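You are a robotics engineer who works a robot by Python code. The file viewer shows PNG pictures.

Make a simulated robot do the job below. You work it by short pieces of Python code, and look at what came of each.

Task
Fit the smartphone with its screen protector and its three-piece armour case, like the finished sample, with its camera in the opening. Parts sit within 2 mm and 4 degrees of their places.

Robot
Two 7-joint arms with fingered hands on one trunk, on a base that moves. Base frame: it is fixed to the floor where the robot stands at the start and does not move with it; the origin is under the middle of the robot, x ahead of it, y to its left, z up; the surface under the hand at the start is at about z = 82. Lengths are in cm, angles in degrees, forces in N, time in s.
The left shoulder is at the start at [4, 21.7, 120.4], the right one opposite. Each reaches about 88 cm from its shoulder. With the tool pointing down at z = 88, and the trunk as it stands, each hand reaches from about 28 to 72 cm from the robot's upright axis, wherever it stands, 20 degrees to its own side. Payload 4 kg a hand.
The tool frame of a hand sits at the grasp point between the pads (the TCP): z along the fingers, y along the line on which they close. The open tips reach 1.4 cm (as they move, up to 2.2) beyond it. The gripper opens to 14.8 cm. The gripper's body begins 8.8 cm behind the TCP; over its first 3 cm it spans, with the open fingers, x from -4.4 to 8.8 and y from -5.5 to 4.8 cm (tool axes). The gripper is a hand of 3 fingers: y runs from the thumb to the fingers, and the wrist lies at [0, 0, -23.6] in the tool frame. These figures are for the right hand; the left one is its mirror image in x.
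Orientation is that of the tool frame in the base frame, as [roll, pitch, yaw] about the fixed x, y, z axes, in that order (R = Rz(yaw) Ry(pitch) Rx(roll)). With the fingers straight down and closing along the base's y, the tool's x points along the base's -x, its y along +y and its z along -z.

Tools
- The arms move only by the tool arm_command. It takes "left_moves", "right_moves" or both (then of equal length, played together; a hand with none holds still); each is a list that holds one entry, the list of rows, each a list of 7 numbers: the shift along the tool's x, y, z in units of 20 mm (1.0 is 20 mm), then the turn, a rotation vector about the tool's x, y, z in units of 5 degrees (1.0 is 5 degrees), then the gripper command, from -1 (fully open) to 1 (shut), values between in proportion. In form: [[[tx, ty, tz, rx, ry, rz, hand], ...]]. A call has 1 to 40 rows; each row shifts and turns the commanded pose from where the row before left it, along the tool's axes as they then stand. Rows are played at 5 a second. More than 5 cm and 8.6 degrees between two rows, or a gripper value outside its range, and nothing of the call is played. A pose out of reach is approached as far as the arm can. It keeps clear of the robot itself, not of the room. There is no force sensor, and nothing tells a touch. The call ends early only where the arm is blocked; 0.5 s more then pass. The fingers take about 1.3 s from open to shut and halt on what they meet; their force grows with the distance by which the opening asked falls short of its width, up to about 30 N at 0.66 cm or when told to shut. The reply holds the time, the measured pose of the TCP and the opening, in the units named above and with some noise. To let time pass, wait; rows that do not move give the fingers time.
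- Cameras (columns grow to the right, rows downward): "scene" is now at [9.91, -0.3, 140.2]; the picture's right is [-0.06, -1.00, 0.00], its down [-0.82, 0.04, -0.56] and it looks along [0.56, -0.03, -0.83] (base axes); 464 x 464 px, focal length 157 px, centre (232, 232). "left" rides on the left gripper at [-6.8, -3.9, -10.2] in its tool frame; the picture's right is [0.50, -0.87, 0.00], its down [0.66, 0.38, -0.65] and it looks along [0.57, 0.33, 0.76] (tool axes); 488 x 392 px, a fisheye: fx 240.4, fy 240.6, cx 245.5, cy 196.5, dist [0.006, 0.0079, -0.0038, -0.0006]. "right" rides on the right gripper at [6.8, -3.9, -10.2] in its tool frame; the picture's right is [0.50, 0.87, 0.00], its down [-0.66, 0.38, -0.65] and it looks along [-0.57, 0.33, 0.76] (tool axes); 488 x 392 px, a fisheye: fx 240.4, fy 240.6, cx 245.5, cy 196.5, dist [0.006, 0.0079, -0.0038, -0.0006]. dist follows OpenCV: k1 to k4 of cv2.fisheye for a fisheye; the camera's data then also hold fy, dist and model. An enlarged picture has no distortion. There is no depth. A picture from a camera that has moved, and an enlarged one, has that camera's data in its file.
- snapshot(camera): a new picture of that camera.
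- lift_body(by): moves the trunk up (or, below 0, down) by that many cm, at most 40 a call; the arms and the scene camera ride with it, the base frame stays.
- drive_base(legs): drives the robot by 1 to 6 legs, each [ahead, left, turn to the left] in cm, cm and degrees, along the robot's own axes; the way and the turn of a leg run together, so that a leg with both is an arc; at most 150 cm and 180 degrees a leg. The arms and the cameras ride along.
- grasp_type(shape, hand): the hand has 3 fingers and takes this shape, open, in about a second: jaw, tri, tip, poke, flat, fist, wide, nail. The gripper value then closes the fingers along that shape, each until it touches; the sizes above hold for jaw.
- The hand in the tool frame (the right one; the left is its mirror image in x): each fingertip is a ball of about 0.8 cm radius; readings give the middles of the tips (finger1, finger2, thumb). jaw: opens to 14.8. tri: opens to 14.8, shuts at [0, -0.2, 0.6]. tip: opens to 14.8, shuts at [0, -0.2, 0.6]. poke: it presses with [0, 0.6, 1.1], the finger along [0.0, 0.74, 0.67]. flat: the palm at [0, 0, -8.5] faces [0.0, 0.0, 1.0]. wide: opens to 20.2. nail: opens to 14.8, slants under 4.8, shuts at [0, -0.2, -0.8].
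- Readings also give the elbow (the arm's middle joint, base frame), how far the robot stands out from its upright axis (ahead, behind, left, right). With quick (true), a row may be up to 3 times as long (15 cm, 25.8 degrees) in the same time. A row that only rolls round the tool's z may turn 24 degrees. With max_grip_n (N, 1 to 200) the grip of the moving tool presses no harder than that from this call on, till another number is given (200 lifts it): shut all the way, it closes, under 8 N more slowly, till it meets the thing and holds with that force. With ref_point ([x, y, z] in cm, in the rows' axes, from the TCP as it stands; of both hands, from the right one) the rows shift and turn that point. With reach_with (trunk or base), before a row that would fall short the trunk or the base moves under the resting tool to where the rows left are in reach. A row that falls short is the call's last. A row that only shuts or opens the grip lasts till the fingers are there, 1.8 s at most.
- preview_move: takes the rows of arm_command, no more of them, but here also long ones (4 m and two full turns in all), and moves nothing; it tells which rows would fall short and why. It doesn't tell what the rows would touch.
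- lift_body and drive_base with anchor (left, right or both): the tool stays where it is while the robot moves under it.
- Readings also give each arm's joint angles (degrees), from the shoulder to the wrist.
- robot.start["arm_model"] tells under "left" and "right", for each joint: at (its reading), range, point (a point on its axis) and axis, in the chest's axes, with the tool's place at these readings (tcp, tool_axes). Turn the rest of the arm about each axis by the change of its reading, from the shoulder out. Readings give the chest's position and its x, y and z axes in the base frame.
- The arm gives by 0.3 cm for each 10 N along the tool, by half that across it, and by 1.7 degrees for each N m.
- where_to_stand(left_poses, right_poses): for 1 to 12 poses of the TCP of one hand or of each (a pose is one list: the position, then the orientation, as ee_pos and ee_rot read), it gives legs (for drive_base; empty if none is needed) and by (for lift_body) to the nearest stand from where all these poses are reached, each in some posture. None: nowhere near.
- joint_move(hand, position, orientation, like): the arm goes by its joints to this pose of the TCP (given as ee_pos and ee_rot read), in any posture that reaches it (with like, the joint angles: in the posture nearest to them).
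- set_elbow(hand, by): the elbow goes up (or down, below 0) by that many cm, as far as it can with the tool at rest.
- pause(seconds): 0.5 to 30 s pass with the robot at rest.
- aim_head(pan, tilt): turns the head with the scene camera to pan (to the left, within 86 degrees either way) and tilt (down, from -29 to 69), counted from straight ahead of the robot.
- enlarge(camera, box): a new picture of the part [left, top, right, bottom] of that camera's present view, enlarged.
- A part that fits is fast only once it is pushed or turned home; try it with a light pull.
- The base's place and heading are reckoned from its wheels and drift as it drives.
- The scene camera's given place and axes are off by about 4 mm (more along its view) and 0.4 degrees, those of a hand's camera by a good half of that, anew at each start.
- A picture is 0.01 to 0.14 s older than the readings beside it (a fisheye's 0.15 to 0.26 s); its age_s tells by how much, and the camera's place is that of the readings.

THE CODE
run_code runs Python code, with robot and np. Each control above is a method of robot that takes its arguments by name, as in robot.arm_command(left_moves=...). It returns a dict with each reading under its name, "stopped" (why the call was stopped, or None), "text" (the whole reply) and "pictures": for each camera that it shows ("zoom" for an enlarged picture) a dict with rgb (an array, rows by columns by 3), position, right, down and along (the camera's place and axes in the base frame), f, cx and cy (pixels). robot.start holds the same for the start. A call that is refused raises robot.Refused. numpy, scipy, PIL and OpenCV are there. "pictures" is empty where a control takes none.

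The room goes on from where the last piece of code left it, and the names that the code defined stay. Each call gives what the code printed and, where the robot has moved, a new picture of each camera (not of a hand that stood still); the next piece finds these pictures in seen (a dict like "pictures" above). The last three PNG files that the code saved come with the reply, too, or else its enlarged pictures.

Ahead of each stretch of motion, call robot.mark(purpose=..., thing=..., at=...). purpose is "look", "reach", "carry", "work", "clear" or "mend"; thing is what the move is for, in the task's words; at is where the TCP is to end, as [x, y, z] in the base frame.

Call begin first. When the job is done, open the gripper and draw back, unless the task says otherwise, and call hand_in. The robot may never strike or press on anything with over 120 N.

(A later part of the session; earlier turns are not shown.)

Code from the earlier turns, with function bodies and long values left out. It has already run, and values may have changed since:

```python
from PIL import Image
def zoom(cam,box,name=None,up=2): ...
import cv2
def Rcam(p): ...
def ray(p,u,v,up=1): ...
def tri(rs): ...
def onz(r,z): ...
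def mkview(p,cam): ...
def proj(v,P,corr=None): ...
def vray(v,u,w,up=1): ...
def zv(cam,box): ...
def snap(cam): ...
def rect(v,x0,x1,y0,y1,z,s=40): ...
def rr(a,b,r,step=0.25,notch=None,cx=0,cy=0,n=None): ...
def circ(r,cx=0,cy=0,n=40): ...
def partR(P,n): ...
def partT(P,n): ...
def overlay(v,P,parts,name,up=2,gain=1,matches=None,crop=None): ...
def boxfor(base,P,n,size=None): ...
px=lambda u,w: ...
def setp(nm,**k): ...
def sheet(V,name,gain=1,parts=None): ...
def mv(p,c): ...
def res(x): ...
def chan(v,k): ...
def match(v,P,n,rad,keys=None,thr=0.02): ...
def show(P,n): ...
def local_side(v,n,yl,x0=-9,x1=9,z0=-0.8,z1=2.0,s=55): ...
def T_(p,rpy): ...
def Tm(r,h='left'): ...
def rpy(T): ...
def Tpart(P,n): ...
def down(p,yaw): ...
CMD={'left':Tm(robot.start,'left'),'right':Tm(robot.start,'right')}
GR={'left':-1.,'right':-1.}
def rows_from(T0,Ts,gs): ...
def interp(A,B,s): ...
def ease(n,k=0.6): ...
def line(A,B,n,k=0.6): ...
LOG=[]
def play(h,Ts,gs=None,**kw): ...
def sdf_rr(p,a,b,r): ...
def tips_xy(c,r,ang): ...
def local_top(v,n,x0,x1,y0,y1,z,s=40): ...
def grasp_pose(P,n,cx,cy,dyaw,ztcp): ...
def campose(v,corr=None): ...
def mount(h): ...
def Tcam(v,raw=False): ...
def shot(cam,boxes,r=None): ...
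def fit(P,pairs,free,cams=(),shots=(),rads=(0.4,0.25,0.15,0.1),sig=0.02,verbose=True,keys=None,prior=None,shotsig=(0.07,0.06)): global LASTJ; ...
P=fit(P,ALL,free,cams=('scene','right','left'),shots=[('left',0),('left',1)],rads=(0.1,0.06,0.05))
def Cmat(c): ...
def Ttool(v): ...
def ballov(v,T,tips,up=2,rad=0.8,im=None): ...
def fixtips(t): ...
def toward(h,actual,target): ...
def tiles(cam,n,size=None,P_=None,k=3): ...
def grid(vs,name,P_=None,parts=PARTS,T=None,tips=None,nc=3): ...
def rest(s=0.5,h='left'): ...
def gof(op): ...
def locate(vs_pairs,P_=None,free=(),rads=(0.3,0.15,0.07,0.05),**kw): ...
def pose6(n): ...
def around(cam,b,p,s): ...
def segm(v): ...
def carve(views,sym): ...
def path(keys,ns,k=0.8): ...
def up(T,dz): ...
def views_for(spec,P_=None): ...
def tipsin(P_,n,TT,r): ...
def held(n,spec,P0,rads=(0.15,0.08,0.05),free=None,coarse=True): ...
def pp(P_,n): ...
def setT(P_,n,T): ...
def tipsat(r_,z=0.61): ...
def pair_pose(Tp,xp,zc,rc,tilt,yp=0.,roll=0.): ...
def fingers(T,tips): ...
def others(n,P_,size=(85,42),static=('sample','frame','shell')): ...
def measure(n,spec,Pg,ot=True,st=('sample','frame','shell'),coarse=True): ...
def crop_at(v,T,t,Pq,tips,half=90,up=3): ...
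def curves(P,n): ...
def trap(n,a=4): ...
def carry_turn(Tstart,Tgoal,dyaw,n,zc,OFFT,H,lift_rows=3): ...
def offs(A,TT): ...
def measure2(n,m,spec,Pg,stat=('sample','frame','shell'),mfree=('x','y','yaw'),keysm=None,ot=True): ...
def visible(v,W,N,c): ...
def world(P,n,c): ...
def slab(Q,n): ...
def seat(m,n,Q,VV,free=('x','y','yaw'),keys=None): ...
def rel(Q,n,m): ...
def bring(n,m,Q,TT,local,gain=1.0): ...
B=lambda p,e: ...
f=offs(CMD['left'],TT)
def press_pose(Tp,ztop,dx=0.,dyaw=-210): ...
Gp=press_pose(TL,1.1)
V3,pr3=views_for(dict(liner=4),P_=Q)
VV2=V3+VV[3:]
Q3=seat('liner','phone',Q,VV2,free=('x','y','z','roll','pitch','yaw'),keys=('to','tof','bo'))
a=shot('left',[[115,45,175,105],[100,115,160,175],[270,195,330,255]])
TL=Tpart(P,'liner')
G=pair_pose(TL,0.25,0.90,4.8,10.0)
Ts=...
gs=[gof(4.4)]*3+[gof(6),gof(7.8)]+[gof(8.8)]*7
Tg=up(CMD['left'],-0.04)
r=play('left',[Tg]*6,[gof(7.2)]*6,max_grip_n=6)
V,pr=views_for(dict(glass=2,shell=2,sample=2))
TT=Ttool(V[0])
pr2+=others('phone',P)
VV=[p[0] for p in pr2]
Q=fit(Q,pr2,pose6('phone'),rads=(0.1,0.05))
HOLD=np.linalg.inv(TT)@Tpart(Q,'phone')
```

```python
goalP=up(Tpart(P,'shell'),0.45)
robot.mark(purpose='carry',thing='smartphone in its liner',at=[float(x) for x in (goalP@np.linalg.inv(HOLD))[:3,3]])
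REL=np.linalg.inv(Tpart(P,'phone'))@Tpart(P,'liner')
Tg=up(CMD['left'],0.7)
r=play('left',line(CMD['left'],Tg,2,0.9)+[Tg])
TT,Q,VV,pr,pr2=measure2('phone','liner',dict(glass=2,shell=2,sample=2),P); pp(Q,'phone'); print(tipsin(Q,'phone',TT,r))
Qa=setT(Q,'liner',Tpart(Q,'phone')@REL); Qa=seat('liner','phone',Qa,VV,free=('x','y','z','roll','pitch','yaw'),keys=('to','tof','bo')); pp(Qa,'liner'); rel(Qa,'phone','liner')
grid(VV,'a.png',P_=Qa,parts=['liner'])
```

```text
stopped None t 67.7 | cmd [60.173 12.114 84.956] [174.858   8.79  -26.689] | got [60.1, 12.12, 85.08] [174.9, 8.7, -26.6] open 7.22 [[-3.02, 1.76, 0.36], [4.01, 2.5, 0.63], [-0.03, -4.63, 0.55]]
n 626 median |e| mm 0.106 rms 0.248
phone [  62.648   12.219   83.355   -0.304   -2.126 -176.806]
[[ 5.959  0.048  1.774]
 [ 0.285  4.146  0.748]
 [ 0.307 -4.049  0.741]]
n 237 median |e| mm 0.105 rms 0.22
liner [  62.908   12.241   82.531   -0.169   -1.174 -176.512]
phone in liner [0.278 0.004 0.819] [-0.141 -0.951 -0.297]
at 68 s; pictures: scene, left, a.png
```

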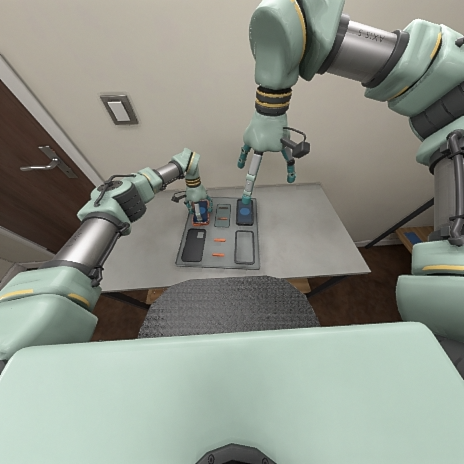

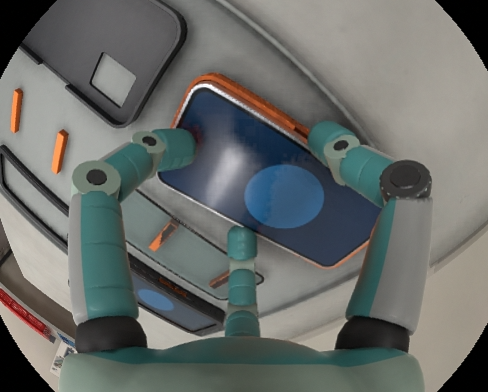

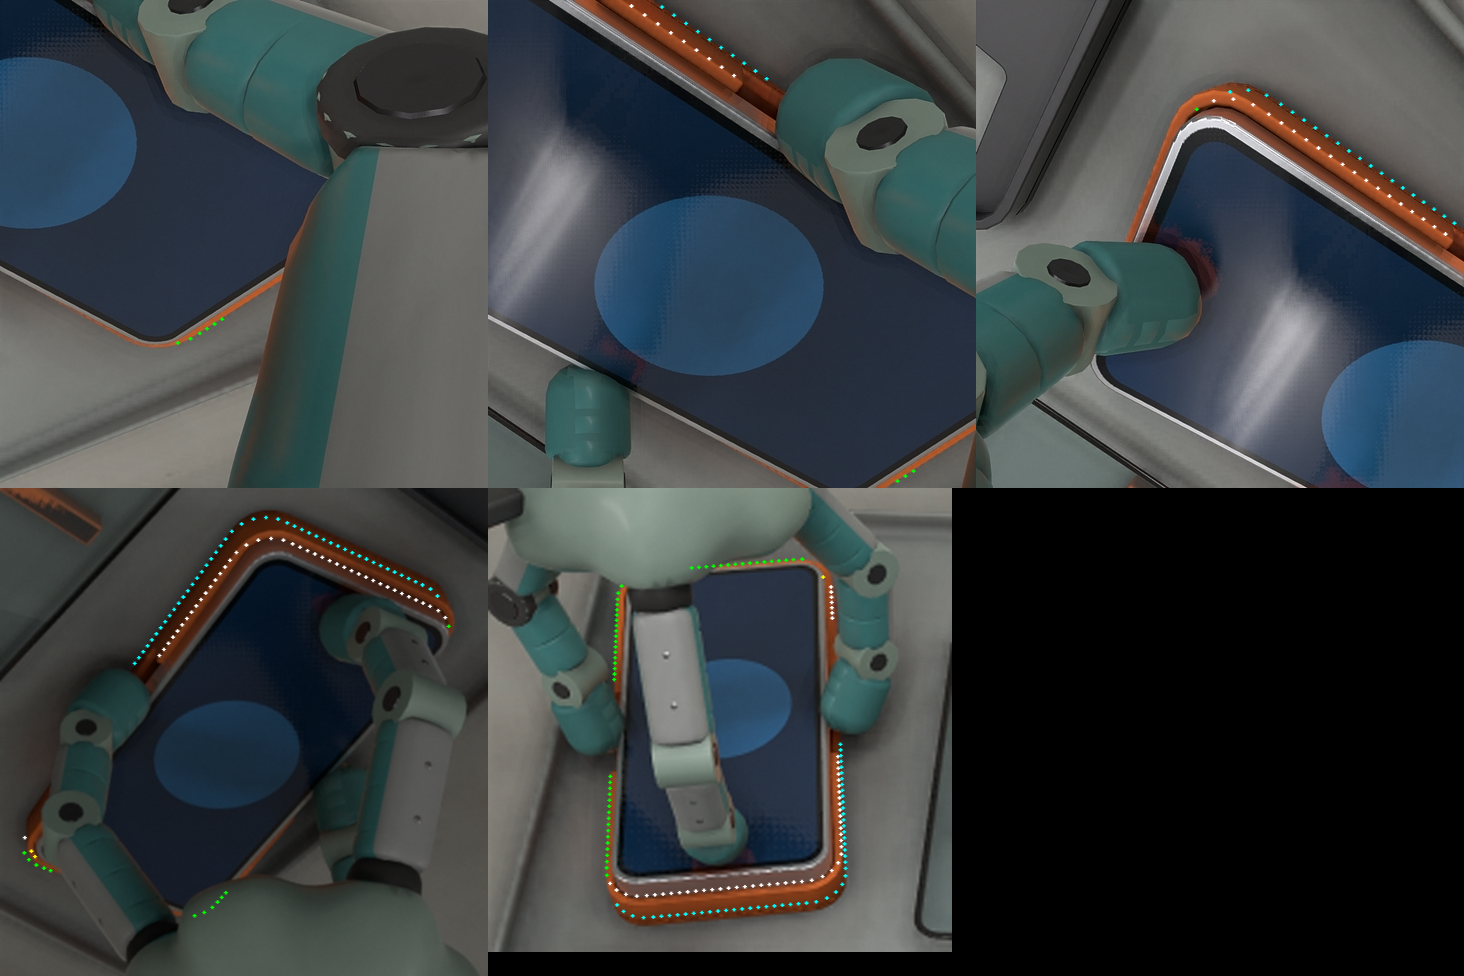

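```python
HOLD=np.linalg.inv(TT)@Tpart(Q,'phone')
eu=np.array([np.cos(np.radians(-5.91)),np.sin(np.radians(-5.91)),0]); ew=np.array([-eu[1],eu[0],0])
uw=lambda p:(round(float(p@eu),2),round(float(p@ew),2))
sb=snap('scene'); sb['shot']=len(LOG); v=shot('scene',[[205,232,235,262]])[0]
im=v['rgb'].astype(int); m=((im[...,0]-im[...,2])>110).astype(np.uint8); n_,lab,st,cen=cv2.connectedComponentsWithStats(m)
ribs=[uw(onz(vray(v,*c),83.25)) for c,s in zip(cen[1:],st[1:]) if s[4]>500]; print('ribs',ribs)
u0=min(a for a,b in ribs); assert 38<u0<40 and len(ribs)==2
park=T_((u0+2.65)*eu+np.mean([b for a,b in ribs])*ew+[0,0,83.25],[0,-1.0,174.1]); print(park[:3,3])
f=offs(CMD['left'],TT); Hi=np.linalg.inv(HOLD)
robot.mark(purpose='mend',thing='smartphone back onto its bars',at=[float(x) for x in (park@Hi)[:3,3]])
S0=Tpart(Q,'phone'); Ts=[]
for s,z in((0,83.9),(0,84.5),(0.05,84.8),(0.18,84.9),(0.38,84.9),(0.6,84.9),(0.8,84.8),(0.94,84.5),(1,84.0),(1,83.55),(1,83.3),(1,83.22)):
    T=interp(S0,park,s); T[2,3]=z; Ts.append(f(T@Hi))
r=play('left',Ts+[Ts[-1]])
V,pr=views_for(dict(frame=2,shell=2,glass=1)); locate(pr,rads=(0.4,0.25,0.12,0.06),shotsig=(0.1,0.3),verbose=False); TT=Ttool(V[0]); print(TT[:3,3],rpy(TT))
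Q=setT(P,'phone',TT@HOLD); V2,pr2=views_for(dict(phone=3),P_=Q); pr2+=others('phone',Q,static=('sample','frame'))
Q=fit(Q,pr2,pose6('phone'),rads=(0.35,0.2,0.1,0.05)); pp(Q,'phone'); print(tipsin(Q,'phone',TT,r))
grid([p[0] for p in pr2],'a.png',P_=Q,parts=['phone'])
```

```text
ribs [(45.64, 7.88), (38.67, 7.88)]
[41.912  3.584 83.25 ]
stopped None t 71.1 | cmd [39.414  3.869 84.773] [175.133   7.684 -35.738] | got [39.33, 3.84, 84.83] [175.4, 7.8, -35.4] open 7.3 [[-3.15, 1.81, 0.39], [4.06, 2.52, 0.61], [-0.03, -4.63, 0.55]]
[39.404  3.781 85.072] [175.234   7.838 -35.593]
n 551 median |e| mm 0.121 rms 0.213
phone [ 41.846   3.498  83.258   0.113   0.032 174.271]
[[ 6.105 -0.012  2.01 ]
 [ 0.292  4.161  0.857]
 [ 0.318 -4.077  0.902]]
at 71 s; pictures: scene, left, a.png
```

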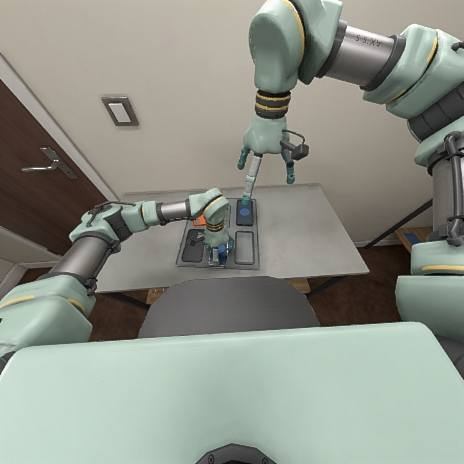

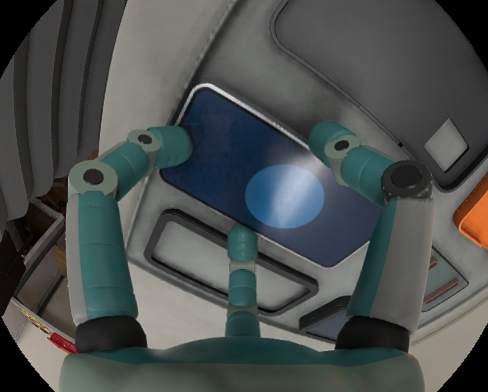

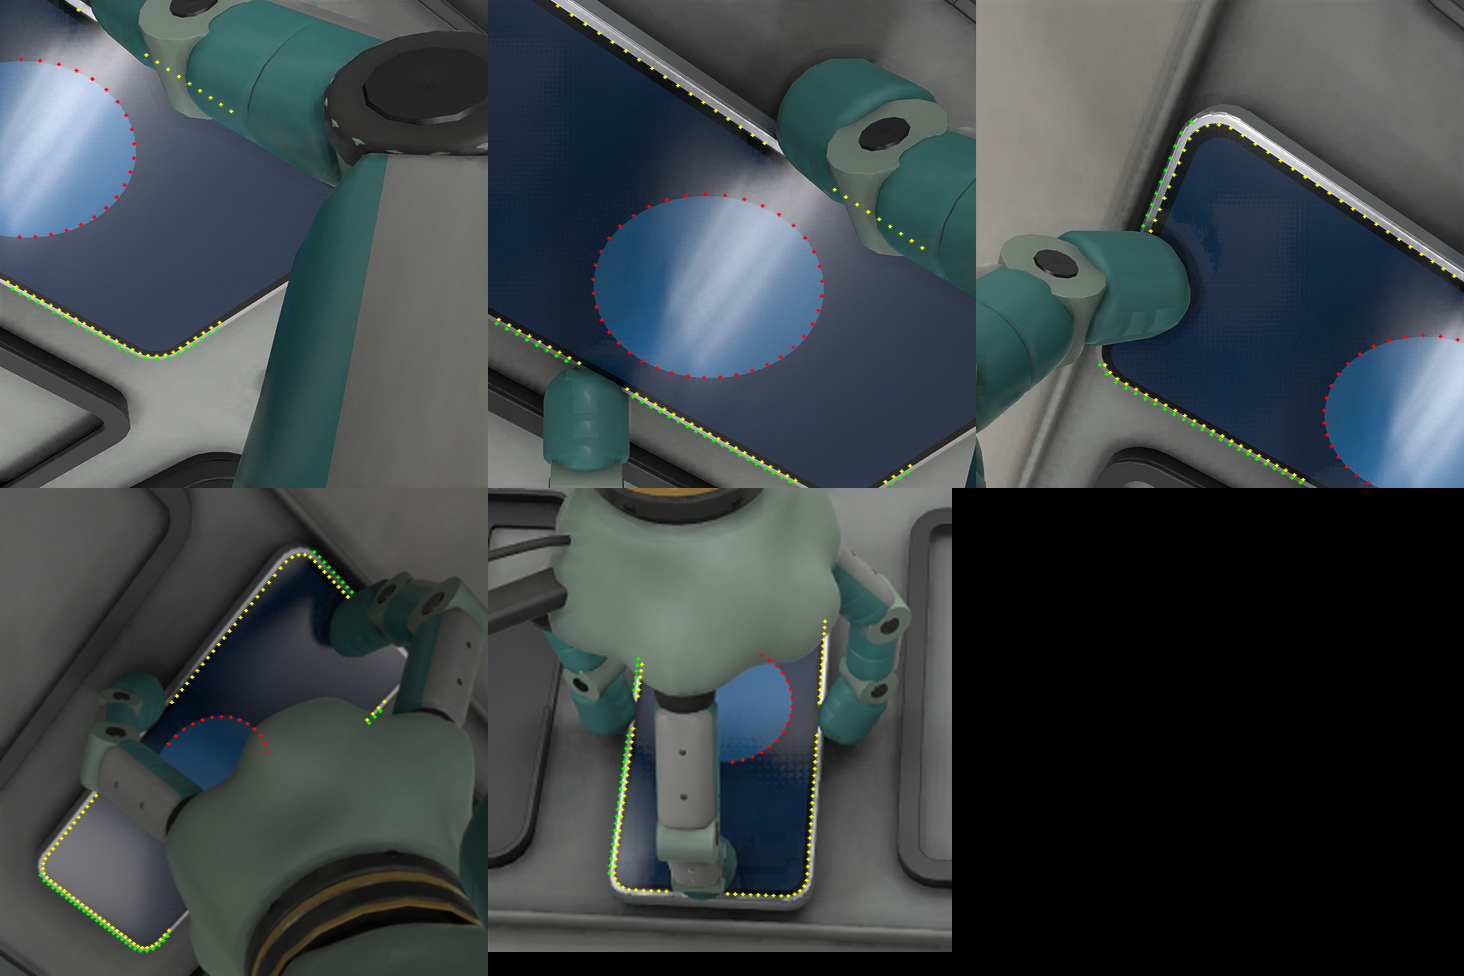

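```python
for k in pose6('phone'): P[k]=Q[k]
P['phone.roll']=P['phone.pitch']=0.
ol=others('liner',P,static=('sample','frame','glass'))
Ql=fit(P,ol,['liner.x','liner.y','liner.yaw'],rads=(0.3,0.15,0.07)); pp(Ql,'liner')
for k in('x','y','yaw'): P['liner.'+k]=Ql['liner.'+k]
def std_pose(Tp,x,y,zc,dyaw): return Tp@down([x,y,zc+0.61],dyaw)
G=std_pose(Tpart(P,'liner'),1.95,1.66,0.90,180); print(G[:3,3],rpy(G))
f=offs(CMD['left'],up(TT,-0.03)); A=CMD['left']
robot.mark(purpose='clear',thing='smartphone',at=[float(x) for x in up(TT,2.5)[:3,3]])
r=play('left',[A,up(A,0.3)],[gof(8.9)]*2)
robot.mark(purpose='reach',thing='orange liner of the armour case',at=[float(x) for x in G[:3,3]])
A=CMD['left']; H=f(up(G,1.7)); m1=up(interp(A,H,0.03),1.5); m2=interp(A,H,0.88); m2[2,3]=H[2,3]+1.2
Ts=path([A,m1,m2,H],12)+[H]*3
r=play('left',Ts,list(np.linspace(gof(8.9),gof(11.2),8))+[gof(11.2)]*7)
V,pr=views_for(dict(glass=2,shell=2,sample=1,phone=1)); locate(pr,rads=(0.4,0.25,0.12,0.06),shotsig=(0.1,0.3)); TT=Ttool(V[0]); print(TT[:3,3],rpy(TT),'goal',up(G,1.7)[:3,3],rpy(G))
V2,pr2=views_for(dict(liner=3)); Ql=fit(P,pr2,['liner.x','liner.y','liner.yaw'],rads=(0.2,0.1,0.05)); pp(Ql,'liner'); print(tipsin(Ql,'liner',TT,r))
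grid(V2+V[:3],'a.png',P_=Ql)
```

```text
n 340 median |e| mm 0.221 rms 0.262
liner [ 62.68   12.162  82.591   0.      0.    183.474]
[60.834 10.387 84.101] [180.      0.      3.474]
stopped None t 72.7 | cmd [39.414  3.869 85.073] [175.133   7.684 -35.738] | got [39.45, 3.86, 85.11] [175.3, 7.6, -35.4] open 9.01 [[-4.59, 2.63, 0.62], [4.6, 2.62, 0.67], [0.08, -5.24, 0.57]]
stopped None t 75.8 | cmd [60.843 10.474 85.532] [179.825  -0.057   3.343] | got [60.7, 10.47, 85.66] [-179.9, 0.0, 3.3] open 11.06 [[-5.44, 3.2, 0.6], [5.46, 3.12, 0.6], [-0.04, -6.36, 0.66]]
n 514 median |e| mm 0.062 rms 0.245
[60.768 10.477 85.735] [179.822   0.021   3.196] goal [60.834 10.387 85.801] [180.      0.      3.474]
n 446 median |e| mm 0.064 rms 0.084
liner [ 62.687  12.201  82.591   0.      0.    183.508]
[[ 7.478  4.775  2.557]
 [-3.422  4.755  2.552]
 [ 2.026 -4.755  2.465]]
at 76 s; pictures: scene, left, a.png
```

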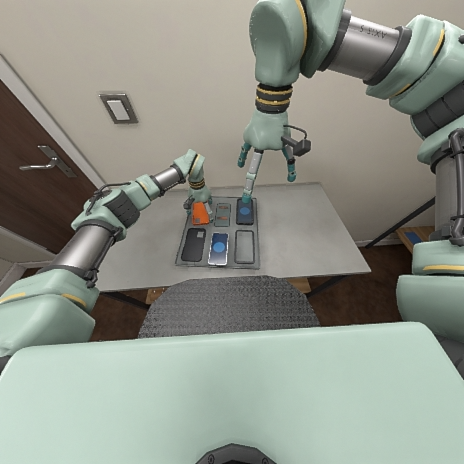

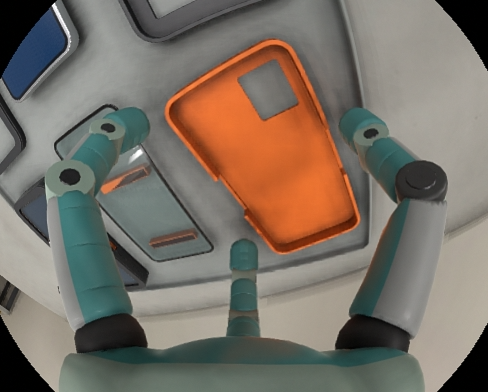

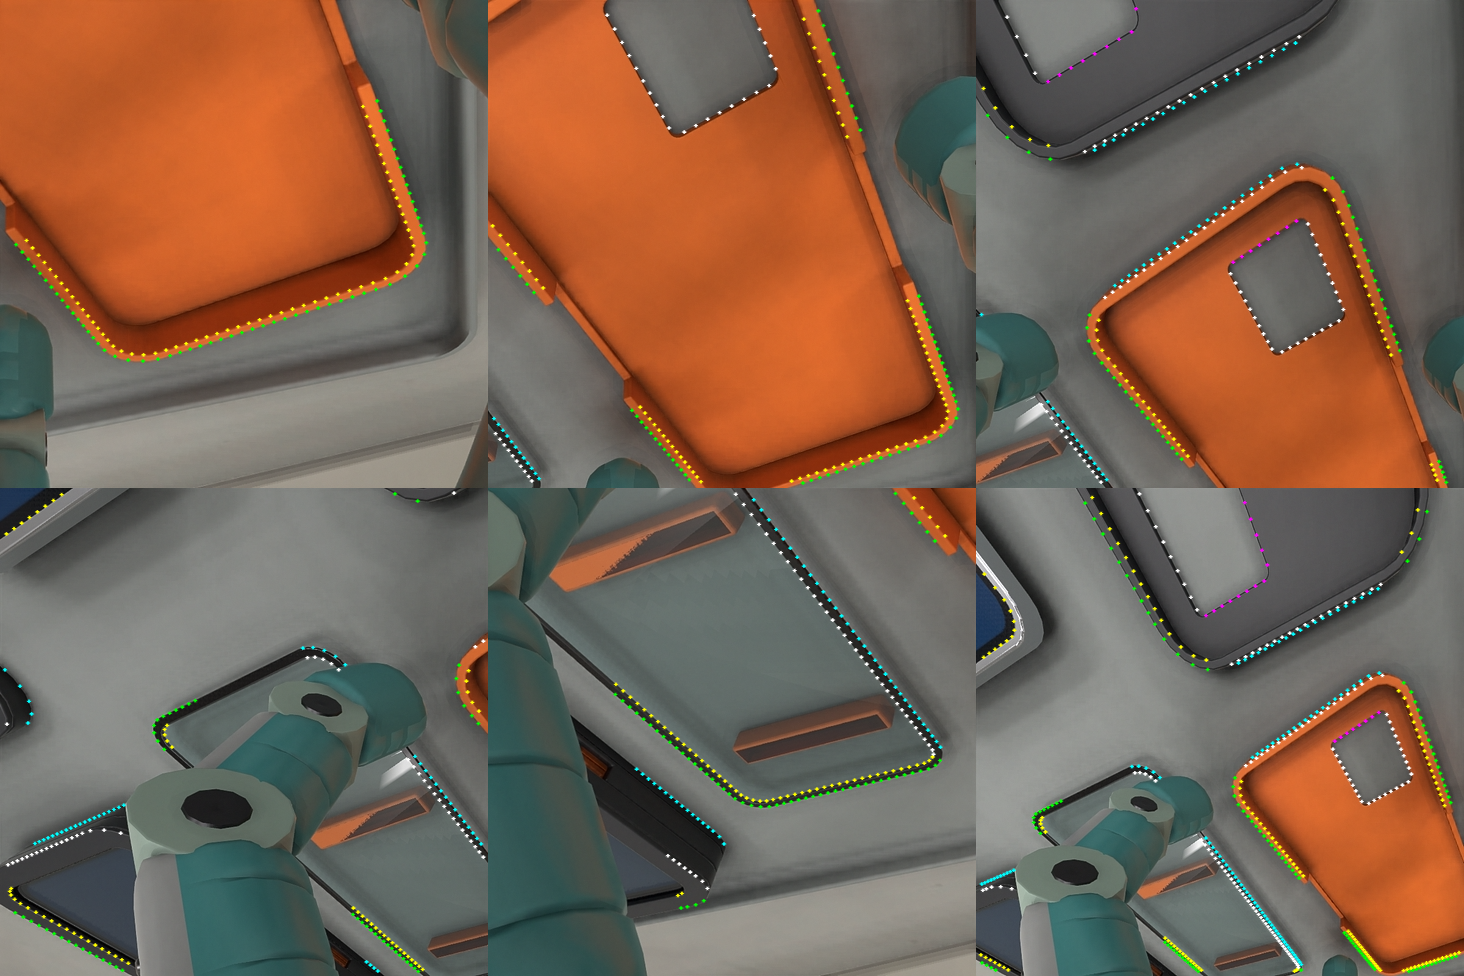

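```python
for k in('x','y','yaw'): P['liner.'+k]=Ql['liner.'+k]
print([round(sdf_rr(t[:2],7.3,3.5,.88),2) for t in tipsin(P,'glass',TT,r)])
G=std_pose(Tpart(P,'liner'),1.98,1.63,0.90,180)
Gc=toward('left',TT,G); Gc[:3,:3]=interp(CMD['left'],Gc,0.5)[:3,:3]
r=play('left',line(CMD['left'],Gc,4,0.9)+[Gc]*3)
V,pr=views_for(dict(glass=2,shell=2,sample=1,phone=1)); locate(pr,rads=(0.25,0.12,0.06),shotsig=(0.1,0.3),verbose=False); TT=Ttool(V[0])
V2,pr2=views_for(dict(liner=3)); Ql=fit(P,pr2,['liner.x','liner.y','liner.yaw'],rads=(0.2,0.1,0.05)); pp(Ql,'liner'); tl=tipsin(Ql,'liner',TT,r); print(tl)
if 1.85<tl[2,0]<2.12 and tl[:,2].max()<1.0:
    r=play('left',[Gc]*5,[gof(9.7)]*5,max_grip_n=4)
    r=rest(0.6)
    V,pr=views_for(dict(glass=2,shell=2,sample=1,phone=1)); locate(pr,rads=(0.25,0.12,0.06),shotsig=(0.1,0.3),verbose=False); TT=Ttool(V[0])
    V2,pr2=views_for(dict(liner=3)); Ql=fit(P,pr2,['liner.x','liner.y','liner.yaw'],rads=(0.4,0.2)); Ql=fit(Ql,pr2,pose6('liner'),rads=(0.1,0.05)); pp(Ql,'liner'); print(tipsin(Ql,'liner',TT,r))
grid(V2,'a.png',P_=Ql,parts=['liner'])
```

```text
[np.float64(1.5), np.float64(3.26), np.float64(11.78)]
stopped None t 77.3 | cmd [60.888 10.45  83.898] [179.914  -0.068   3.499] | got [60.74, 10.45, 84.07] [-179.9, 0.0, 3.3] open 11.06 [[-5.44, 3.2, 0.6], [5.46, 3.12, 0.6], [-0.04, -6.36, 0.66]]
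n 444 median |e| mm 0.082 rms 0.118
liner [ 62.697  12.208  82.591   0.      0.    183.5  ]
[[ 7.314  4.764  1.014]
 [-3.587  4.744  1.015]
 [ 1.861 -4.766  0.944]]
at 77 s; pictures: scene, left, a.png
```

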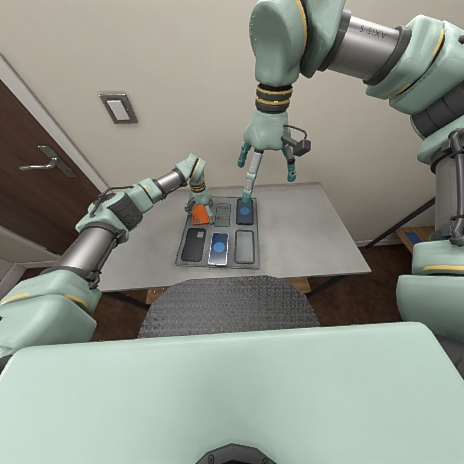

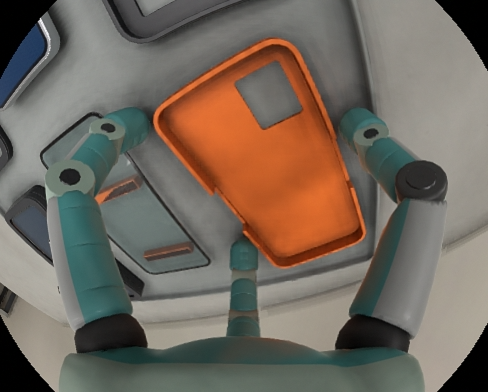

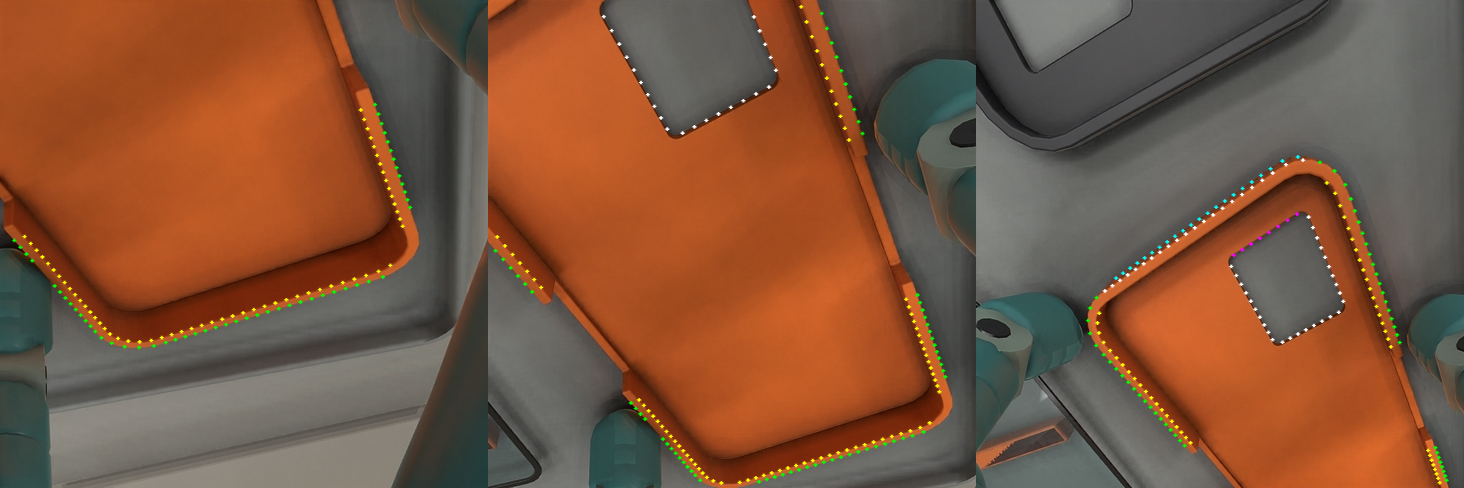

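```python
Tg=up(CMD['left'],-0.1); Tg[0,3]-=0.12
r=play('left',[Tg]*6,[gof(11.2)]*2+[gof(9.7)]*4,max_grip_n=4)
r=rest(0.8)
V,pr=views_for(dict(glass=2,shell=2,sample=1,phone=1)); locate(pr,rads=(0.25,0.12,0.06),shotsig=(0.1,0.3),verbose=False); TT=Ttool(V[0])
V2,pr2=views_for(dict(liner=3)); Ql=fit(P,pr2,['liner.x','liner.y','liner.yaw'],rads=(0.4,0.2)); Ql=fit(Ql,pr2,pose6('liner'),rads=(0.1,0.05)); pp(Ql,'liner'); print(tipsin(Ql,'liner',TT,r))
grid(V2,'a.png',P_=Ql,parts=['liner'])
```

```text
stopped None t 79.7 | cmd [60.768 10.45  83.798] [179.914  -0.068   3.499] | got [60.65, 10.37, 83.86] [-179.9, 0.0, 3.3] open 9.8 [[-4.95, 2.88, 0.5], [4.87, 2.79, 0.56], [0.01, -6.05, 0.61]]
rest 80.5 [60.64, 10.37, 83.86] [-179.9, 0.0, 3.3] 9.92 [[-5.03, 2.87, 0.54], [4.81, 2.77, 0.57], [-0.03, -6.05, 0.59]] right [44.26, -9.24, 115.1]
n 406 median |e| mm 0.118 rms 0.145
n 404 median |e| mm 0.046 rms 0.089
liner [ 62.923  12.294  82.641   0.013  -0.343 185.178]
[[ 7.378  4.313  0.809]
 [-2.459  4.56   0.838]
 [ 2.067 -4.425  0.783]]
at 80 s; pictures: scene, left, a.png
```

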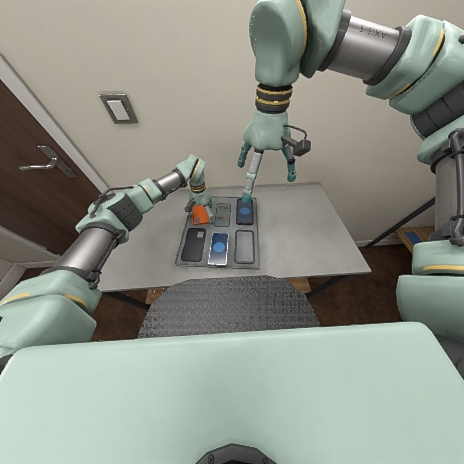

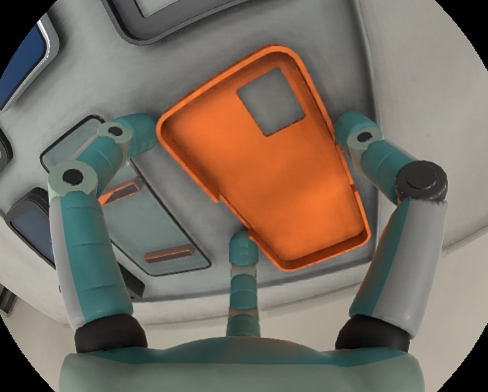

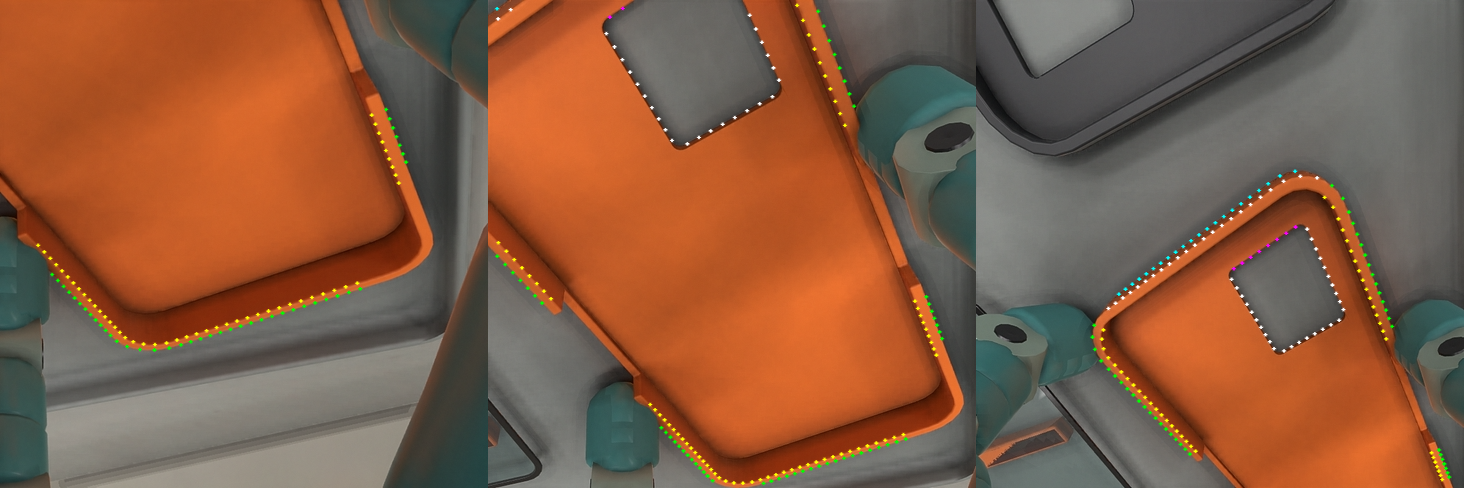

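```python
HOLD=np.linalg.inv(TT)@Tpart(Ql,'liner')
robot.mark(purpose='carry',thing='orange liner into the black shell',at=[float(x) for x in (up(Tpart(P,'shell'),0.22)@np.linalg.inv(HOLD))[:3,3]])
Tg=up(CMD['left'],0.6)
r=play('left',line(CMD['left'],Tg,3,0.9)+[Tg]*2)
def measL(spec,n='liner',ot=False):
    V,pr=views_for(spec); locate(pr,rads=(0.35,0.2,0.1,0.06),shotsig=(0.1,0.3),verbose=False); TT=Ttool(V[0])
    Q=setT(P,n,TT@HOLD); V2,pr2=views_for({n:3},P_=Q)
    if ot: pr2=pr2+others(n,Q,static=ot)
    Q=fit(Q,pr2,[n+'.x',n+'.y',n+'.yaw'],rads=(0.4,0.2),verbose=False); Q=fit(Q,pr2,pose6(n),rads=(0.25,0.12,0.07,0.05)); pp(Q,n); print('tool',TT[:3,3],rpy(TT)); print(tipsin(Q,n,TT,LOG[-1][3]))
    return TT,Q,[p[0] for p in pr2]
TT,Ql,VV=measL(dict(glass=2,shell=2,sample=1,phone=1))
grid(VV,'a.png',P_=Ql,parts=['liner'])
```

```text
stopped None t 81.6 | cmd [60.768 10.45  84.398] [179.914  -0.068   3.499] | got [60.66, 10.59, 84.46] [-179.9, 0.0, 3.3] open 9.85 [[-5.03, 2.87, 0.54], [4.81, 2.76, 0.58], [-0.03, -6.05, 0.59]]
n 416 median |e| mm 0.063 rms 0.117
liner [  62.925   12.418   83.133    0.059   -0.16  -174.671]
tool [60.821 10.545 84.576] [179.927  -0.032   3.168]
[[ 7.406  4.35   0.879]
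 [-2.431  4.611  0.871]
 [ 2.073 -4.376  0.844]]
at 82 s; pictures: scene, left, a.png
```

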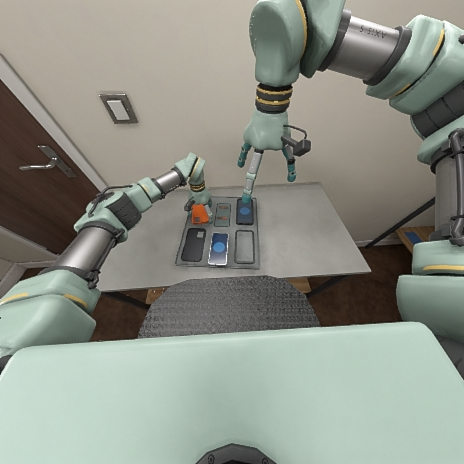

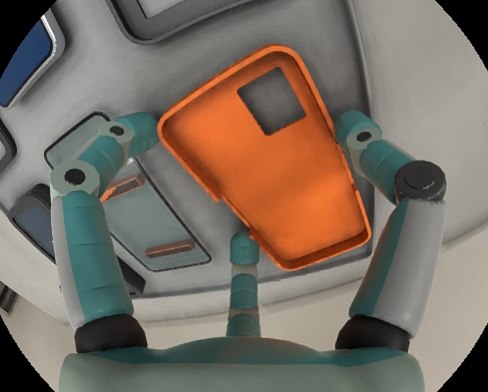

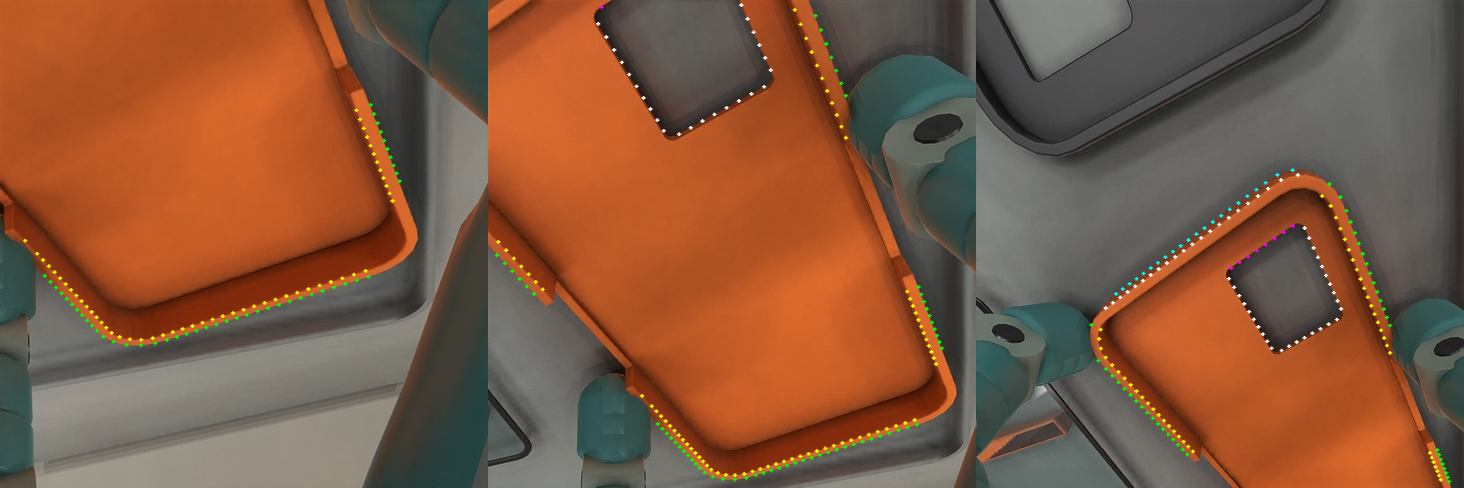

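```python
HOLD=np.linalg.inv(TT)@Tpart(Ql,'liner')
pre=Tpart(P,'shell')@T_([0.25,0.25,1.6],[3.5,-1.6,0])
dy=(rpy(pre)[2]-Ql['liner.yaw'])%360-360; print(dy)
Ts=carry_turn(Tpart(Ql,'liner'),pre,dy,22,85.0,offs(CMD['left'],TT),HOLD)
rows=rows_from(CMD['left'],Ts,[GR['left']]*len(Ts)); a=np.array(rows); print(np.linalg.norm(a[:,:3],axis=1).max()*2,np.linalg.norm(a[:,3:6],axis=1).max()*5)
r=play('left',Ts+[Ts[-1]]*3,quick=True)
TT,Ql,VV=measL(dict(phone=2,frame=1,glass=2),ot=('sample','frame','glass'))
Ql=seat('shell','liner',Ql,VV,keys=('to','tof','ti','bo')); pp(Ql,'shell'); pp(P,'shell'); rel(Ql,'liner','shell')
grid(VV,'a.png',P_=Ql,parts=['liner','shell'])
```

```text
-191.24481436993133
1.273944843899495 10.991841326391498
stopped None t 87.4 | cmd [47.501 15.464 85.609] [176.44    1.316 172.269] | got [47.35, 15.49, 85.75] [176.6, 1.2, 172.2] open 9.86 [[-4.88, 2.96, 0.68], [4.81, 2.76, 0.58], [-0.03, -6.05, 0.59]]
n 729 median |e| mm 0.153 rms 0.365
liner [44.853 14.221 84.296  3.442 -1.69  -5.614]
tool [47.238 15.583 85.883] [176.561   1.26  172.19 ]
[[ 7.274  4.446  0.713]
 [-2.416  4.621  0.864]
 [ 2.08  -4.37   0.839]]
n 310 median |e| mm 0.091 rms 0.237
shell [44.9   13.961 82.591  0.     0.    -5.866]
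shell [44.899 13.993 82.591  0.     0.    -5.916]
liner in shell [-0.074  0.254  1.705] [ 3.442 -1.69   0.252]
at 87 s; pictures: scene, left, a.png
```

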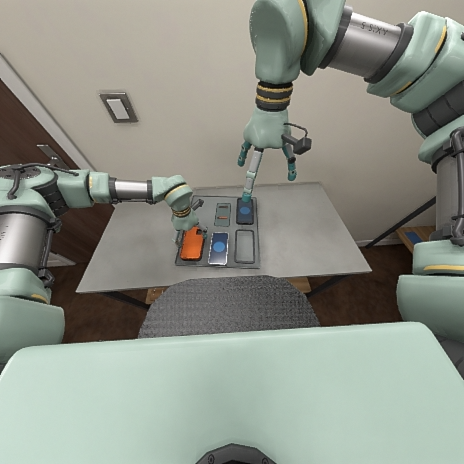

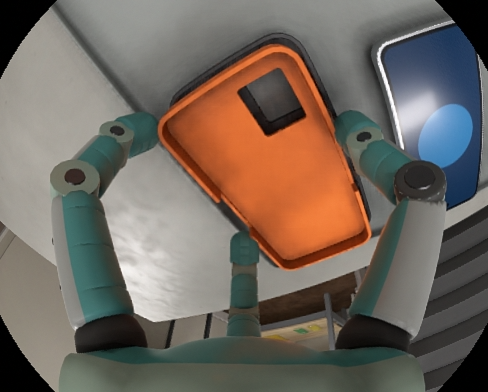

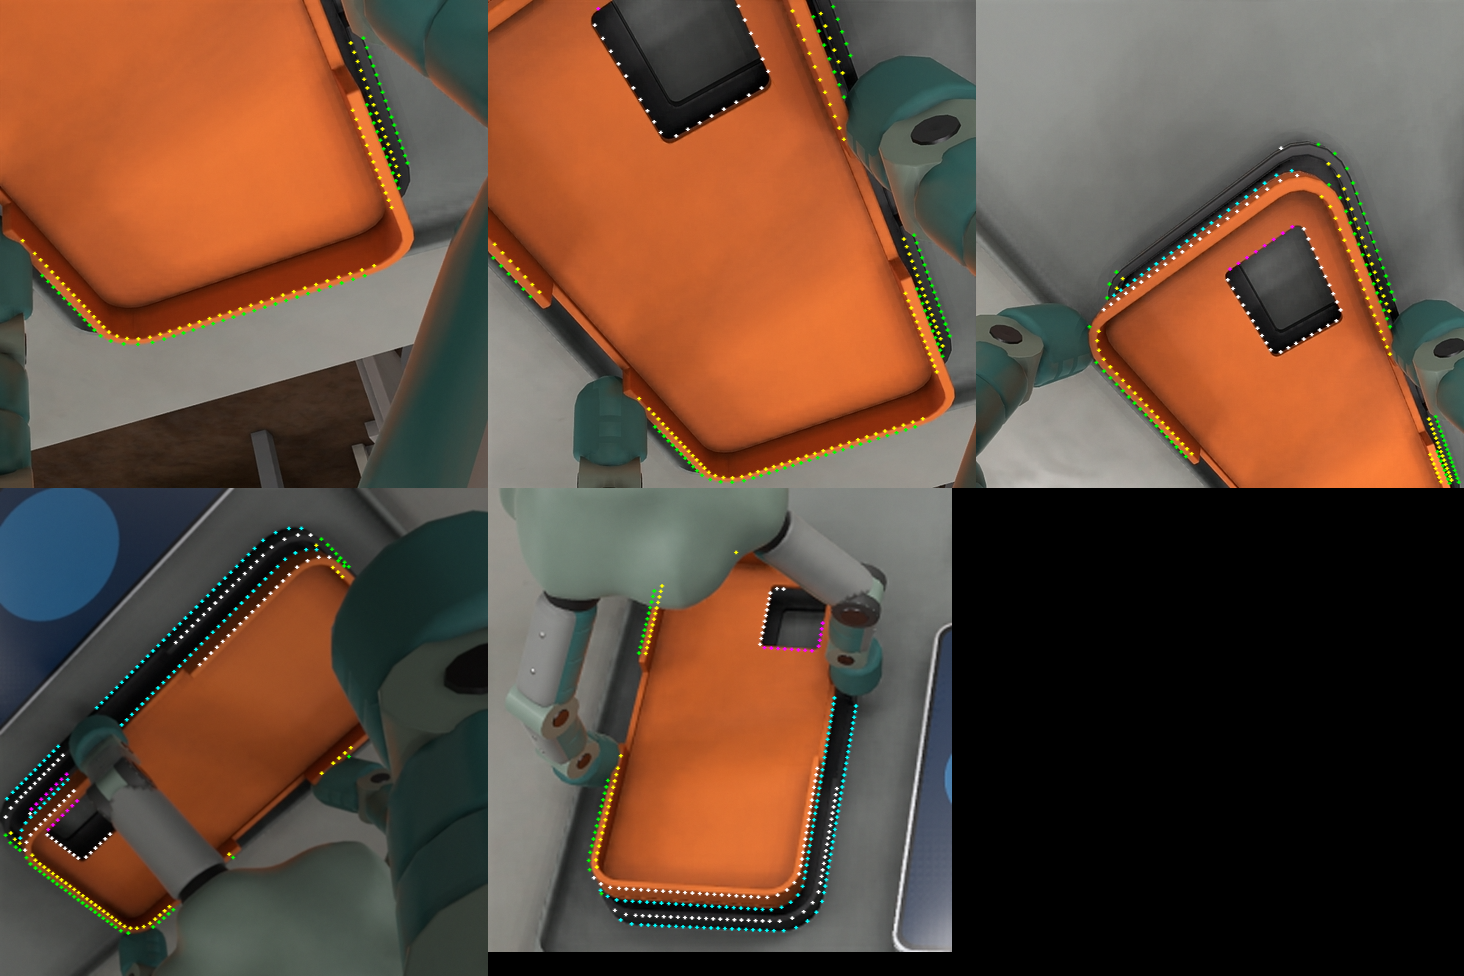

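```python
HOLD=np.linalg.inv(TT)@Tpart(Ql,'liner')
Gc=bring('liner','shell',Ql,TT,T_([0.28,0.25,1.4],[3.5,-1.6,0.2]))
r=play('left',line(CMD['left'],Gc,3,0.7)+[Gc]*2)
TT,Ql,VV=measL(dict(phone=2,frame=1,glass=2),ot=('sample','frame','glass'))
Ql=seat('shell','liner',Ql,VV,keys=('to','tof','ti','bo')); pp(Ql,'shell'); D=rel(Ql,'liner','shell')
if 0.12<D[0,3]<0.5 and 0.12<D[1,3]<0.45 and abs(rpy(D)[2])<0.8:
    HOLD=np.linalg.inv(TT)@Tpart(Ql,'liner'); x0,y0=D[0,3],D[1,3]
    B=lambda p,e: bring('liner','shell',Ql,TT,T_(p,e))
    S=[B([x0,y0,1.15],[3.5,-1.6,.2]),B([x0,y0,0.98],[3.5,-1.6,.2]),B([x0,y0,0.98],[3.5,-1.6,.2]),
       B([0,y0,0.98],[3.5,-1.6,.2]),B([-0.24,y0,0.98],[3.5,-1.6,.2]),B([-0.25,y0,0.94],[3.5,-1.1,.2]),
       B([-0.25,y0-.03,0.79],[3.5,0,.2]),B([-0.23,0.05,0.77],[3.5,0,.1]),B([-0.22,-0.2,0.77],[3.5,0,0]),B([-0.21,-0.22,0.74],[3,0,0]),
       B([-0.2,-0.2,0.58],[1.5,0,0]),B([-0.2,-0.17,0.42],[0,0,0]),B([-0.2,-0.15,0.36],[0,0,0])]
    r=play('left',S+[S[-1]]*2)
    TT,Ql,VV=measL(dict(phone=2,frame=1,glass=2),ot=('sample','frame','glass'))
    Ql['shell.x']-=0.12; Ql['shell.y']-=0.1
    Ql=seat('shell','liner',Ql,VV,keys=('to','tof','bo')); pp(Ql,'shell'); D=rel(Ql,'liner','shell')
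grid(VV,'a.png',P_=Ql,parts=[])
```

```text
stopped None t 88.5 | cmd [47.856 15.421 85.302] [176.386   1.224 172.217] | got [47.7, 15.39, 85.41] [176.6, 1.2, 172.2] open 9.86 [[-4.88, 2.96, 0.68], [4.81, 2.76, 0.58], [-0.03, -6.05, 0.59]]
n 713 median |e| mm 0.157 rms 0.328
liner [45.323 14.111 84.024  3.776 -1.893 -5.626]
tool [47.727 15.471 85.61 ] [176.414   1.317 172.241]
[[ 7.293  4.455  0.673]
 [-2.396  4.622  0.847]
 [ 2.107 -4.364  0.84 ]]
n 317 median |e| mm 0.091 rms 0.249
shell [44.899 13.967 82.591  0.     0.    -5.836]
liner in shell [0.408 0.187 1.433] [ 3.776 -1.893  0.211]
stopped None t 92.0 | cmd [47.281 15.231 84.047] [-179.77    -0.527  171.975] | got [47.2, 15.13, 84.44] [-179.7, -0.3, 172.1] open 9.77 [[-4.88, 2.96, 0.68], [4.86, 2.69, 0.56], [0.05, -6.15, 0.65]]
n 767 median |e| mm 0.12 rms 0.254
liner [44.709 13.783 83.1   -0.113 -0.061 -5.511]
tool [47.229 15.23  84.478] [-179.796   -0.454  171.945]
[[ 7.371  4.419  0.65 ]
 [-2.37   4.582  0.859]
 [ 2.042 -4.463  0.74 ]]
n 158 median |e| mm 0.269 rms 0.37
shell [44.692 13.865 82.591  0.     0.    -6.832]
liner in shell [ 0.027 -0.08   0.509] [-0.113 -0.061  1.32 ]
at 92 s; pictures: scene, left, a.png
```

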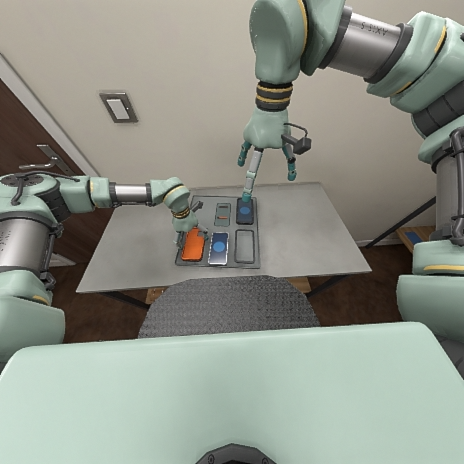

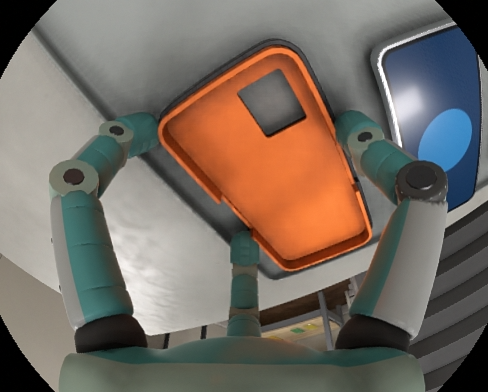

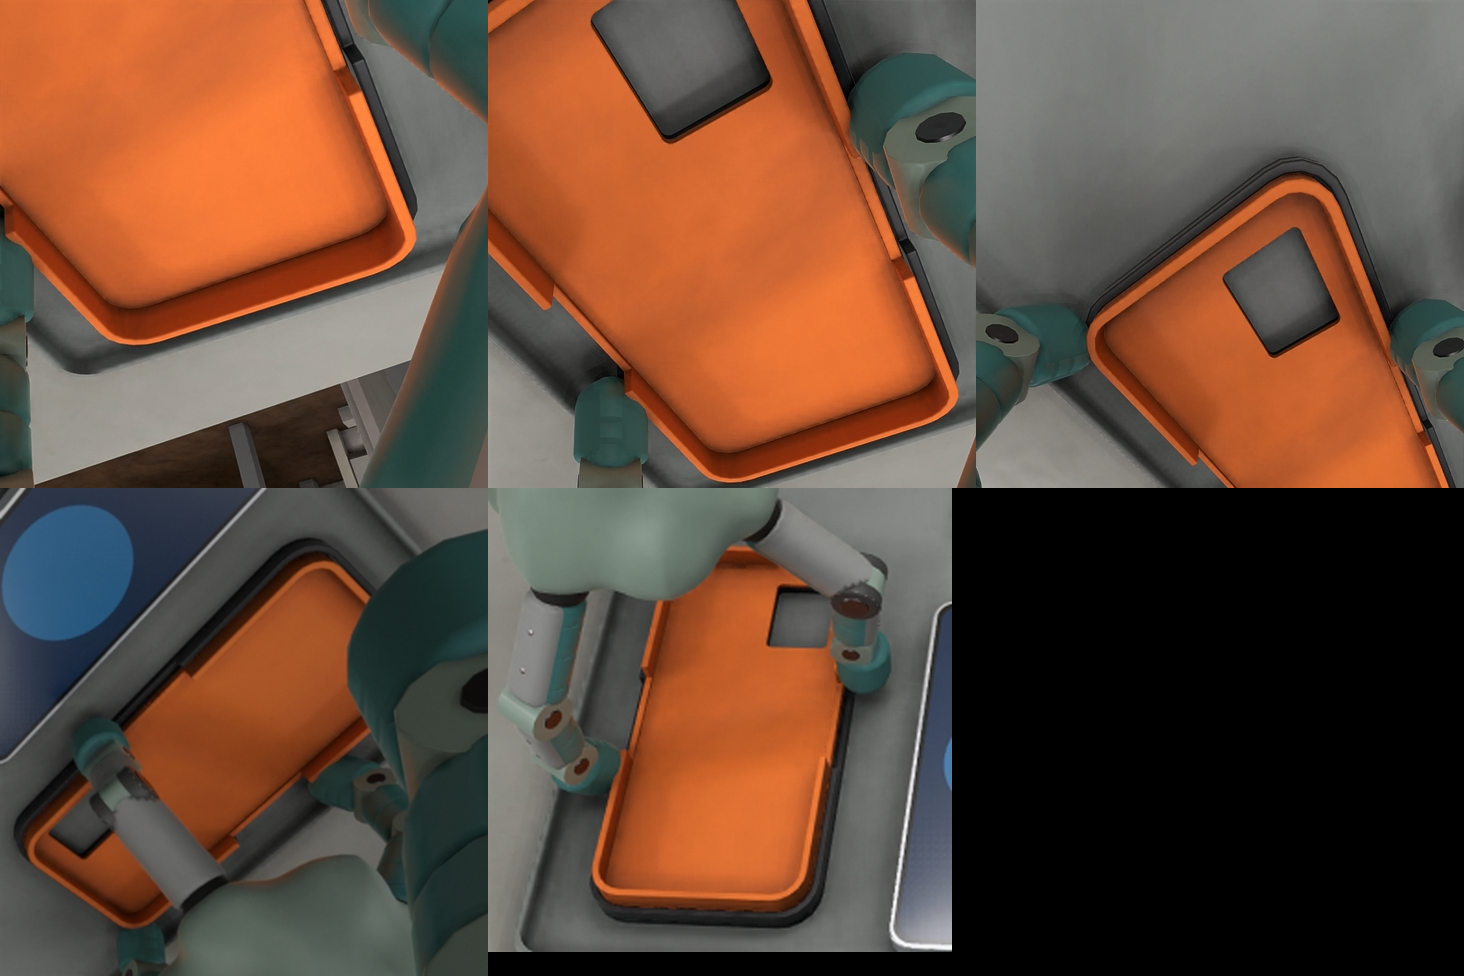

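```python
for k in('x','y','yaw'): Ql['shell.'+k]=Ql['liner.'+k]
Ql=seat('shell','liner',Ql,VV,keys=('to','tof','bo')); pp(Ql,'shell'); D=rel(Ql,'liner','shell')
for k in('x','y','yaw'): P['shell.'+k]=Ql['shell.'+k]; P['liner.'+k]=Ql['shell.'+k]
P['liner.z']=82.591+0.22; P['liner.roll']=P['liner.pitch']=0.
f=offs(CMD['left'],up(TT,-0.15)); A=CMD['left']
Gp=press_pose(Tpart(P,'liner'),0.2,dx=-0.3)
robot.mark(purpose='work',thing='orange liner into the black shell',at=[float(x) for x in Gp[:3,3]])
Ts=[up(A,0.12),up(A,0.3),up(A,1.0),f(up(interp(TT,Gp,0.25),1.25)),f(up(interp(TT,Gp,0.6),1.55)),f(up(interp(TT,Gp,0.9),1.7)),f(up(Gp,1.6)),f(up(Gp,1.3)),f(up(Gp,0.7)),f(up(Gp,0.15))]+line(f(Gp),f(up(Gp,-1.0)),3,0.5)+[f(up(Gp,-1.0))]*2
gs=[gof(11.0)]*3+[gof(9),gof(6.5),gof(4)]+[gof(1.8)]*9
rows=np.array(rows_from(CMD['left'],Ts,gs)); print(np.linalg.norm(rows[:,3:6],axis=1)*5)
```

```text
n 278 median |e| mm 0.081 rms 0.137
shell [44.684 13.756 82.591  0.     0.    -5.528]
liner in shell [0.023 0.029 0.509] [-0.113 -0.061  0.017]
[0.    0.    0.    6.869 9.617 8.243 2.748 0.    0.    0.    0.    0.    0.    0.    0.   ]
at 92 s; pictures: none, as the robot has not moved
```

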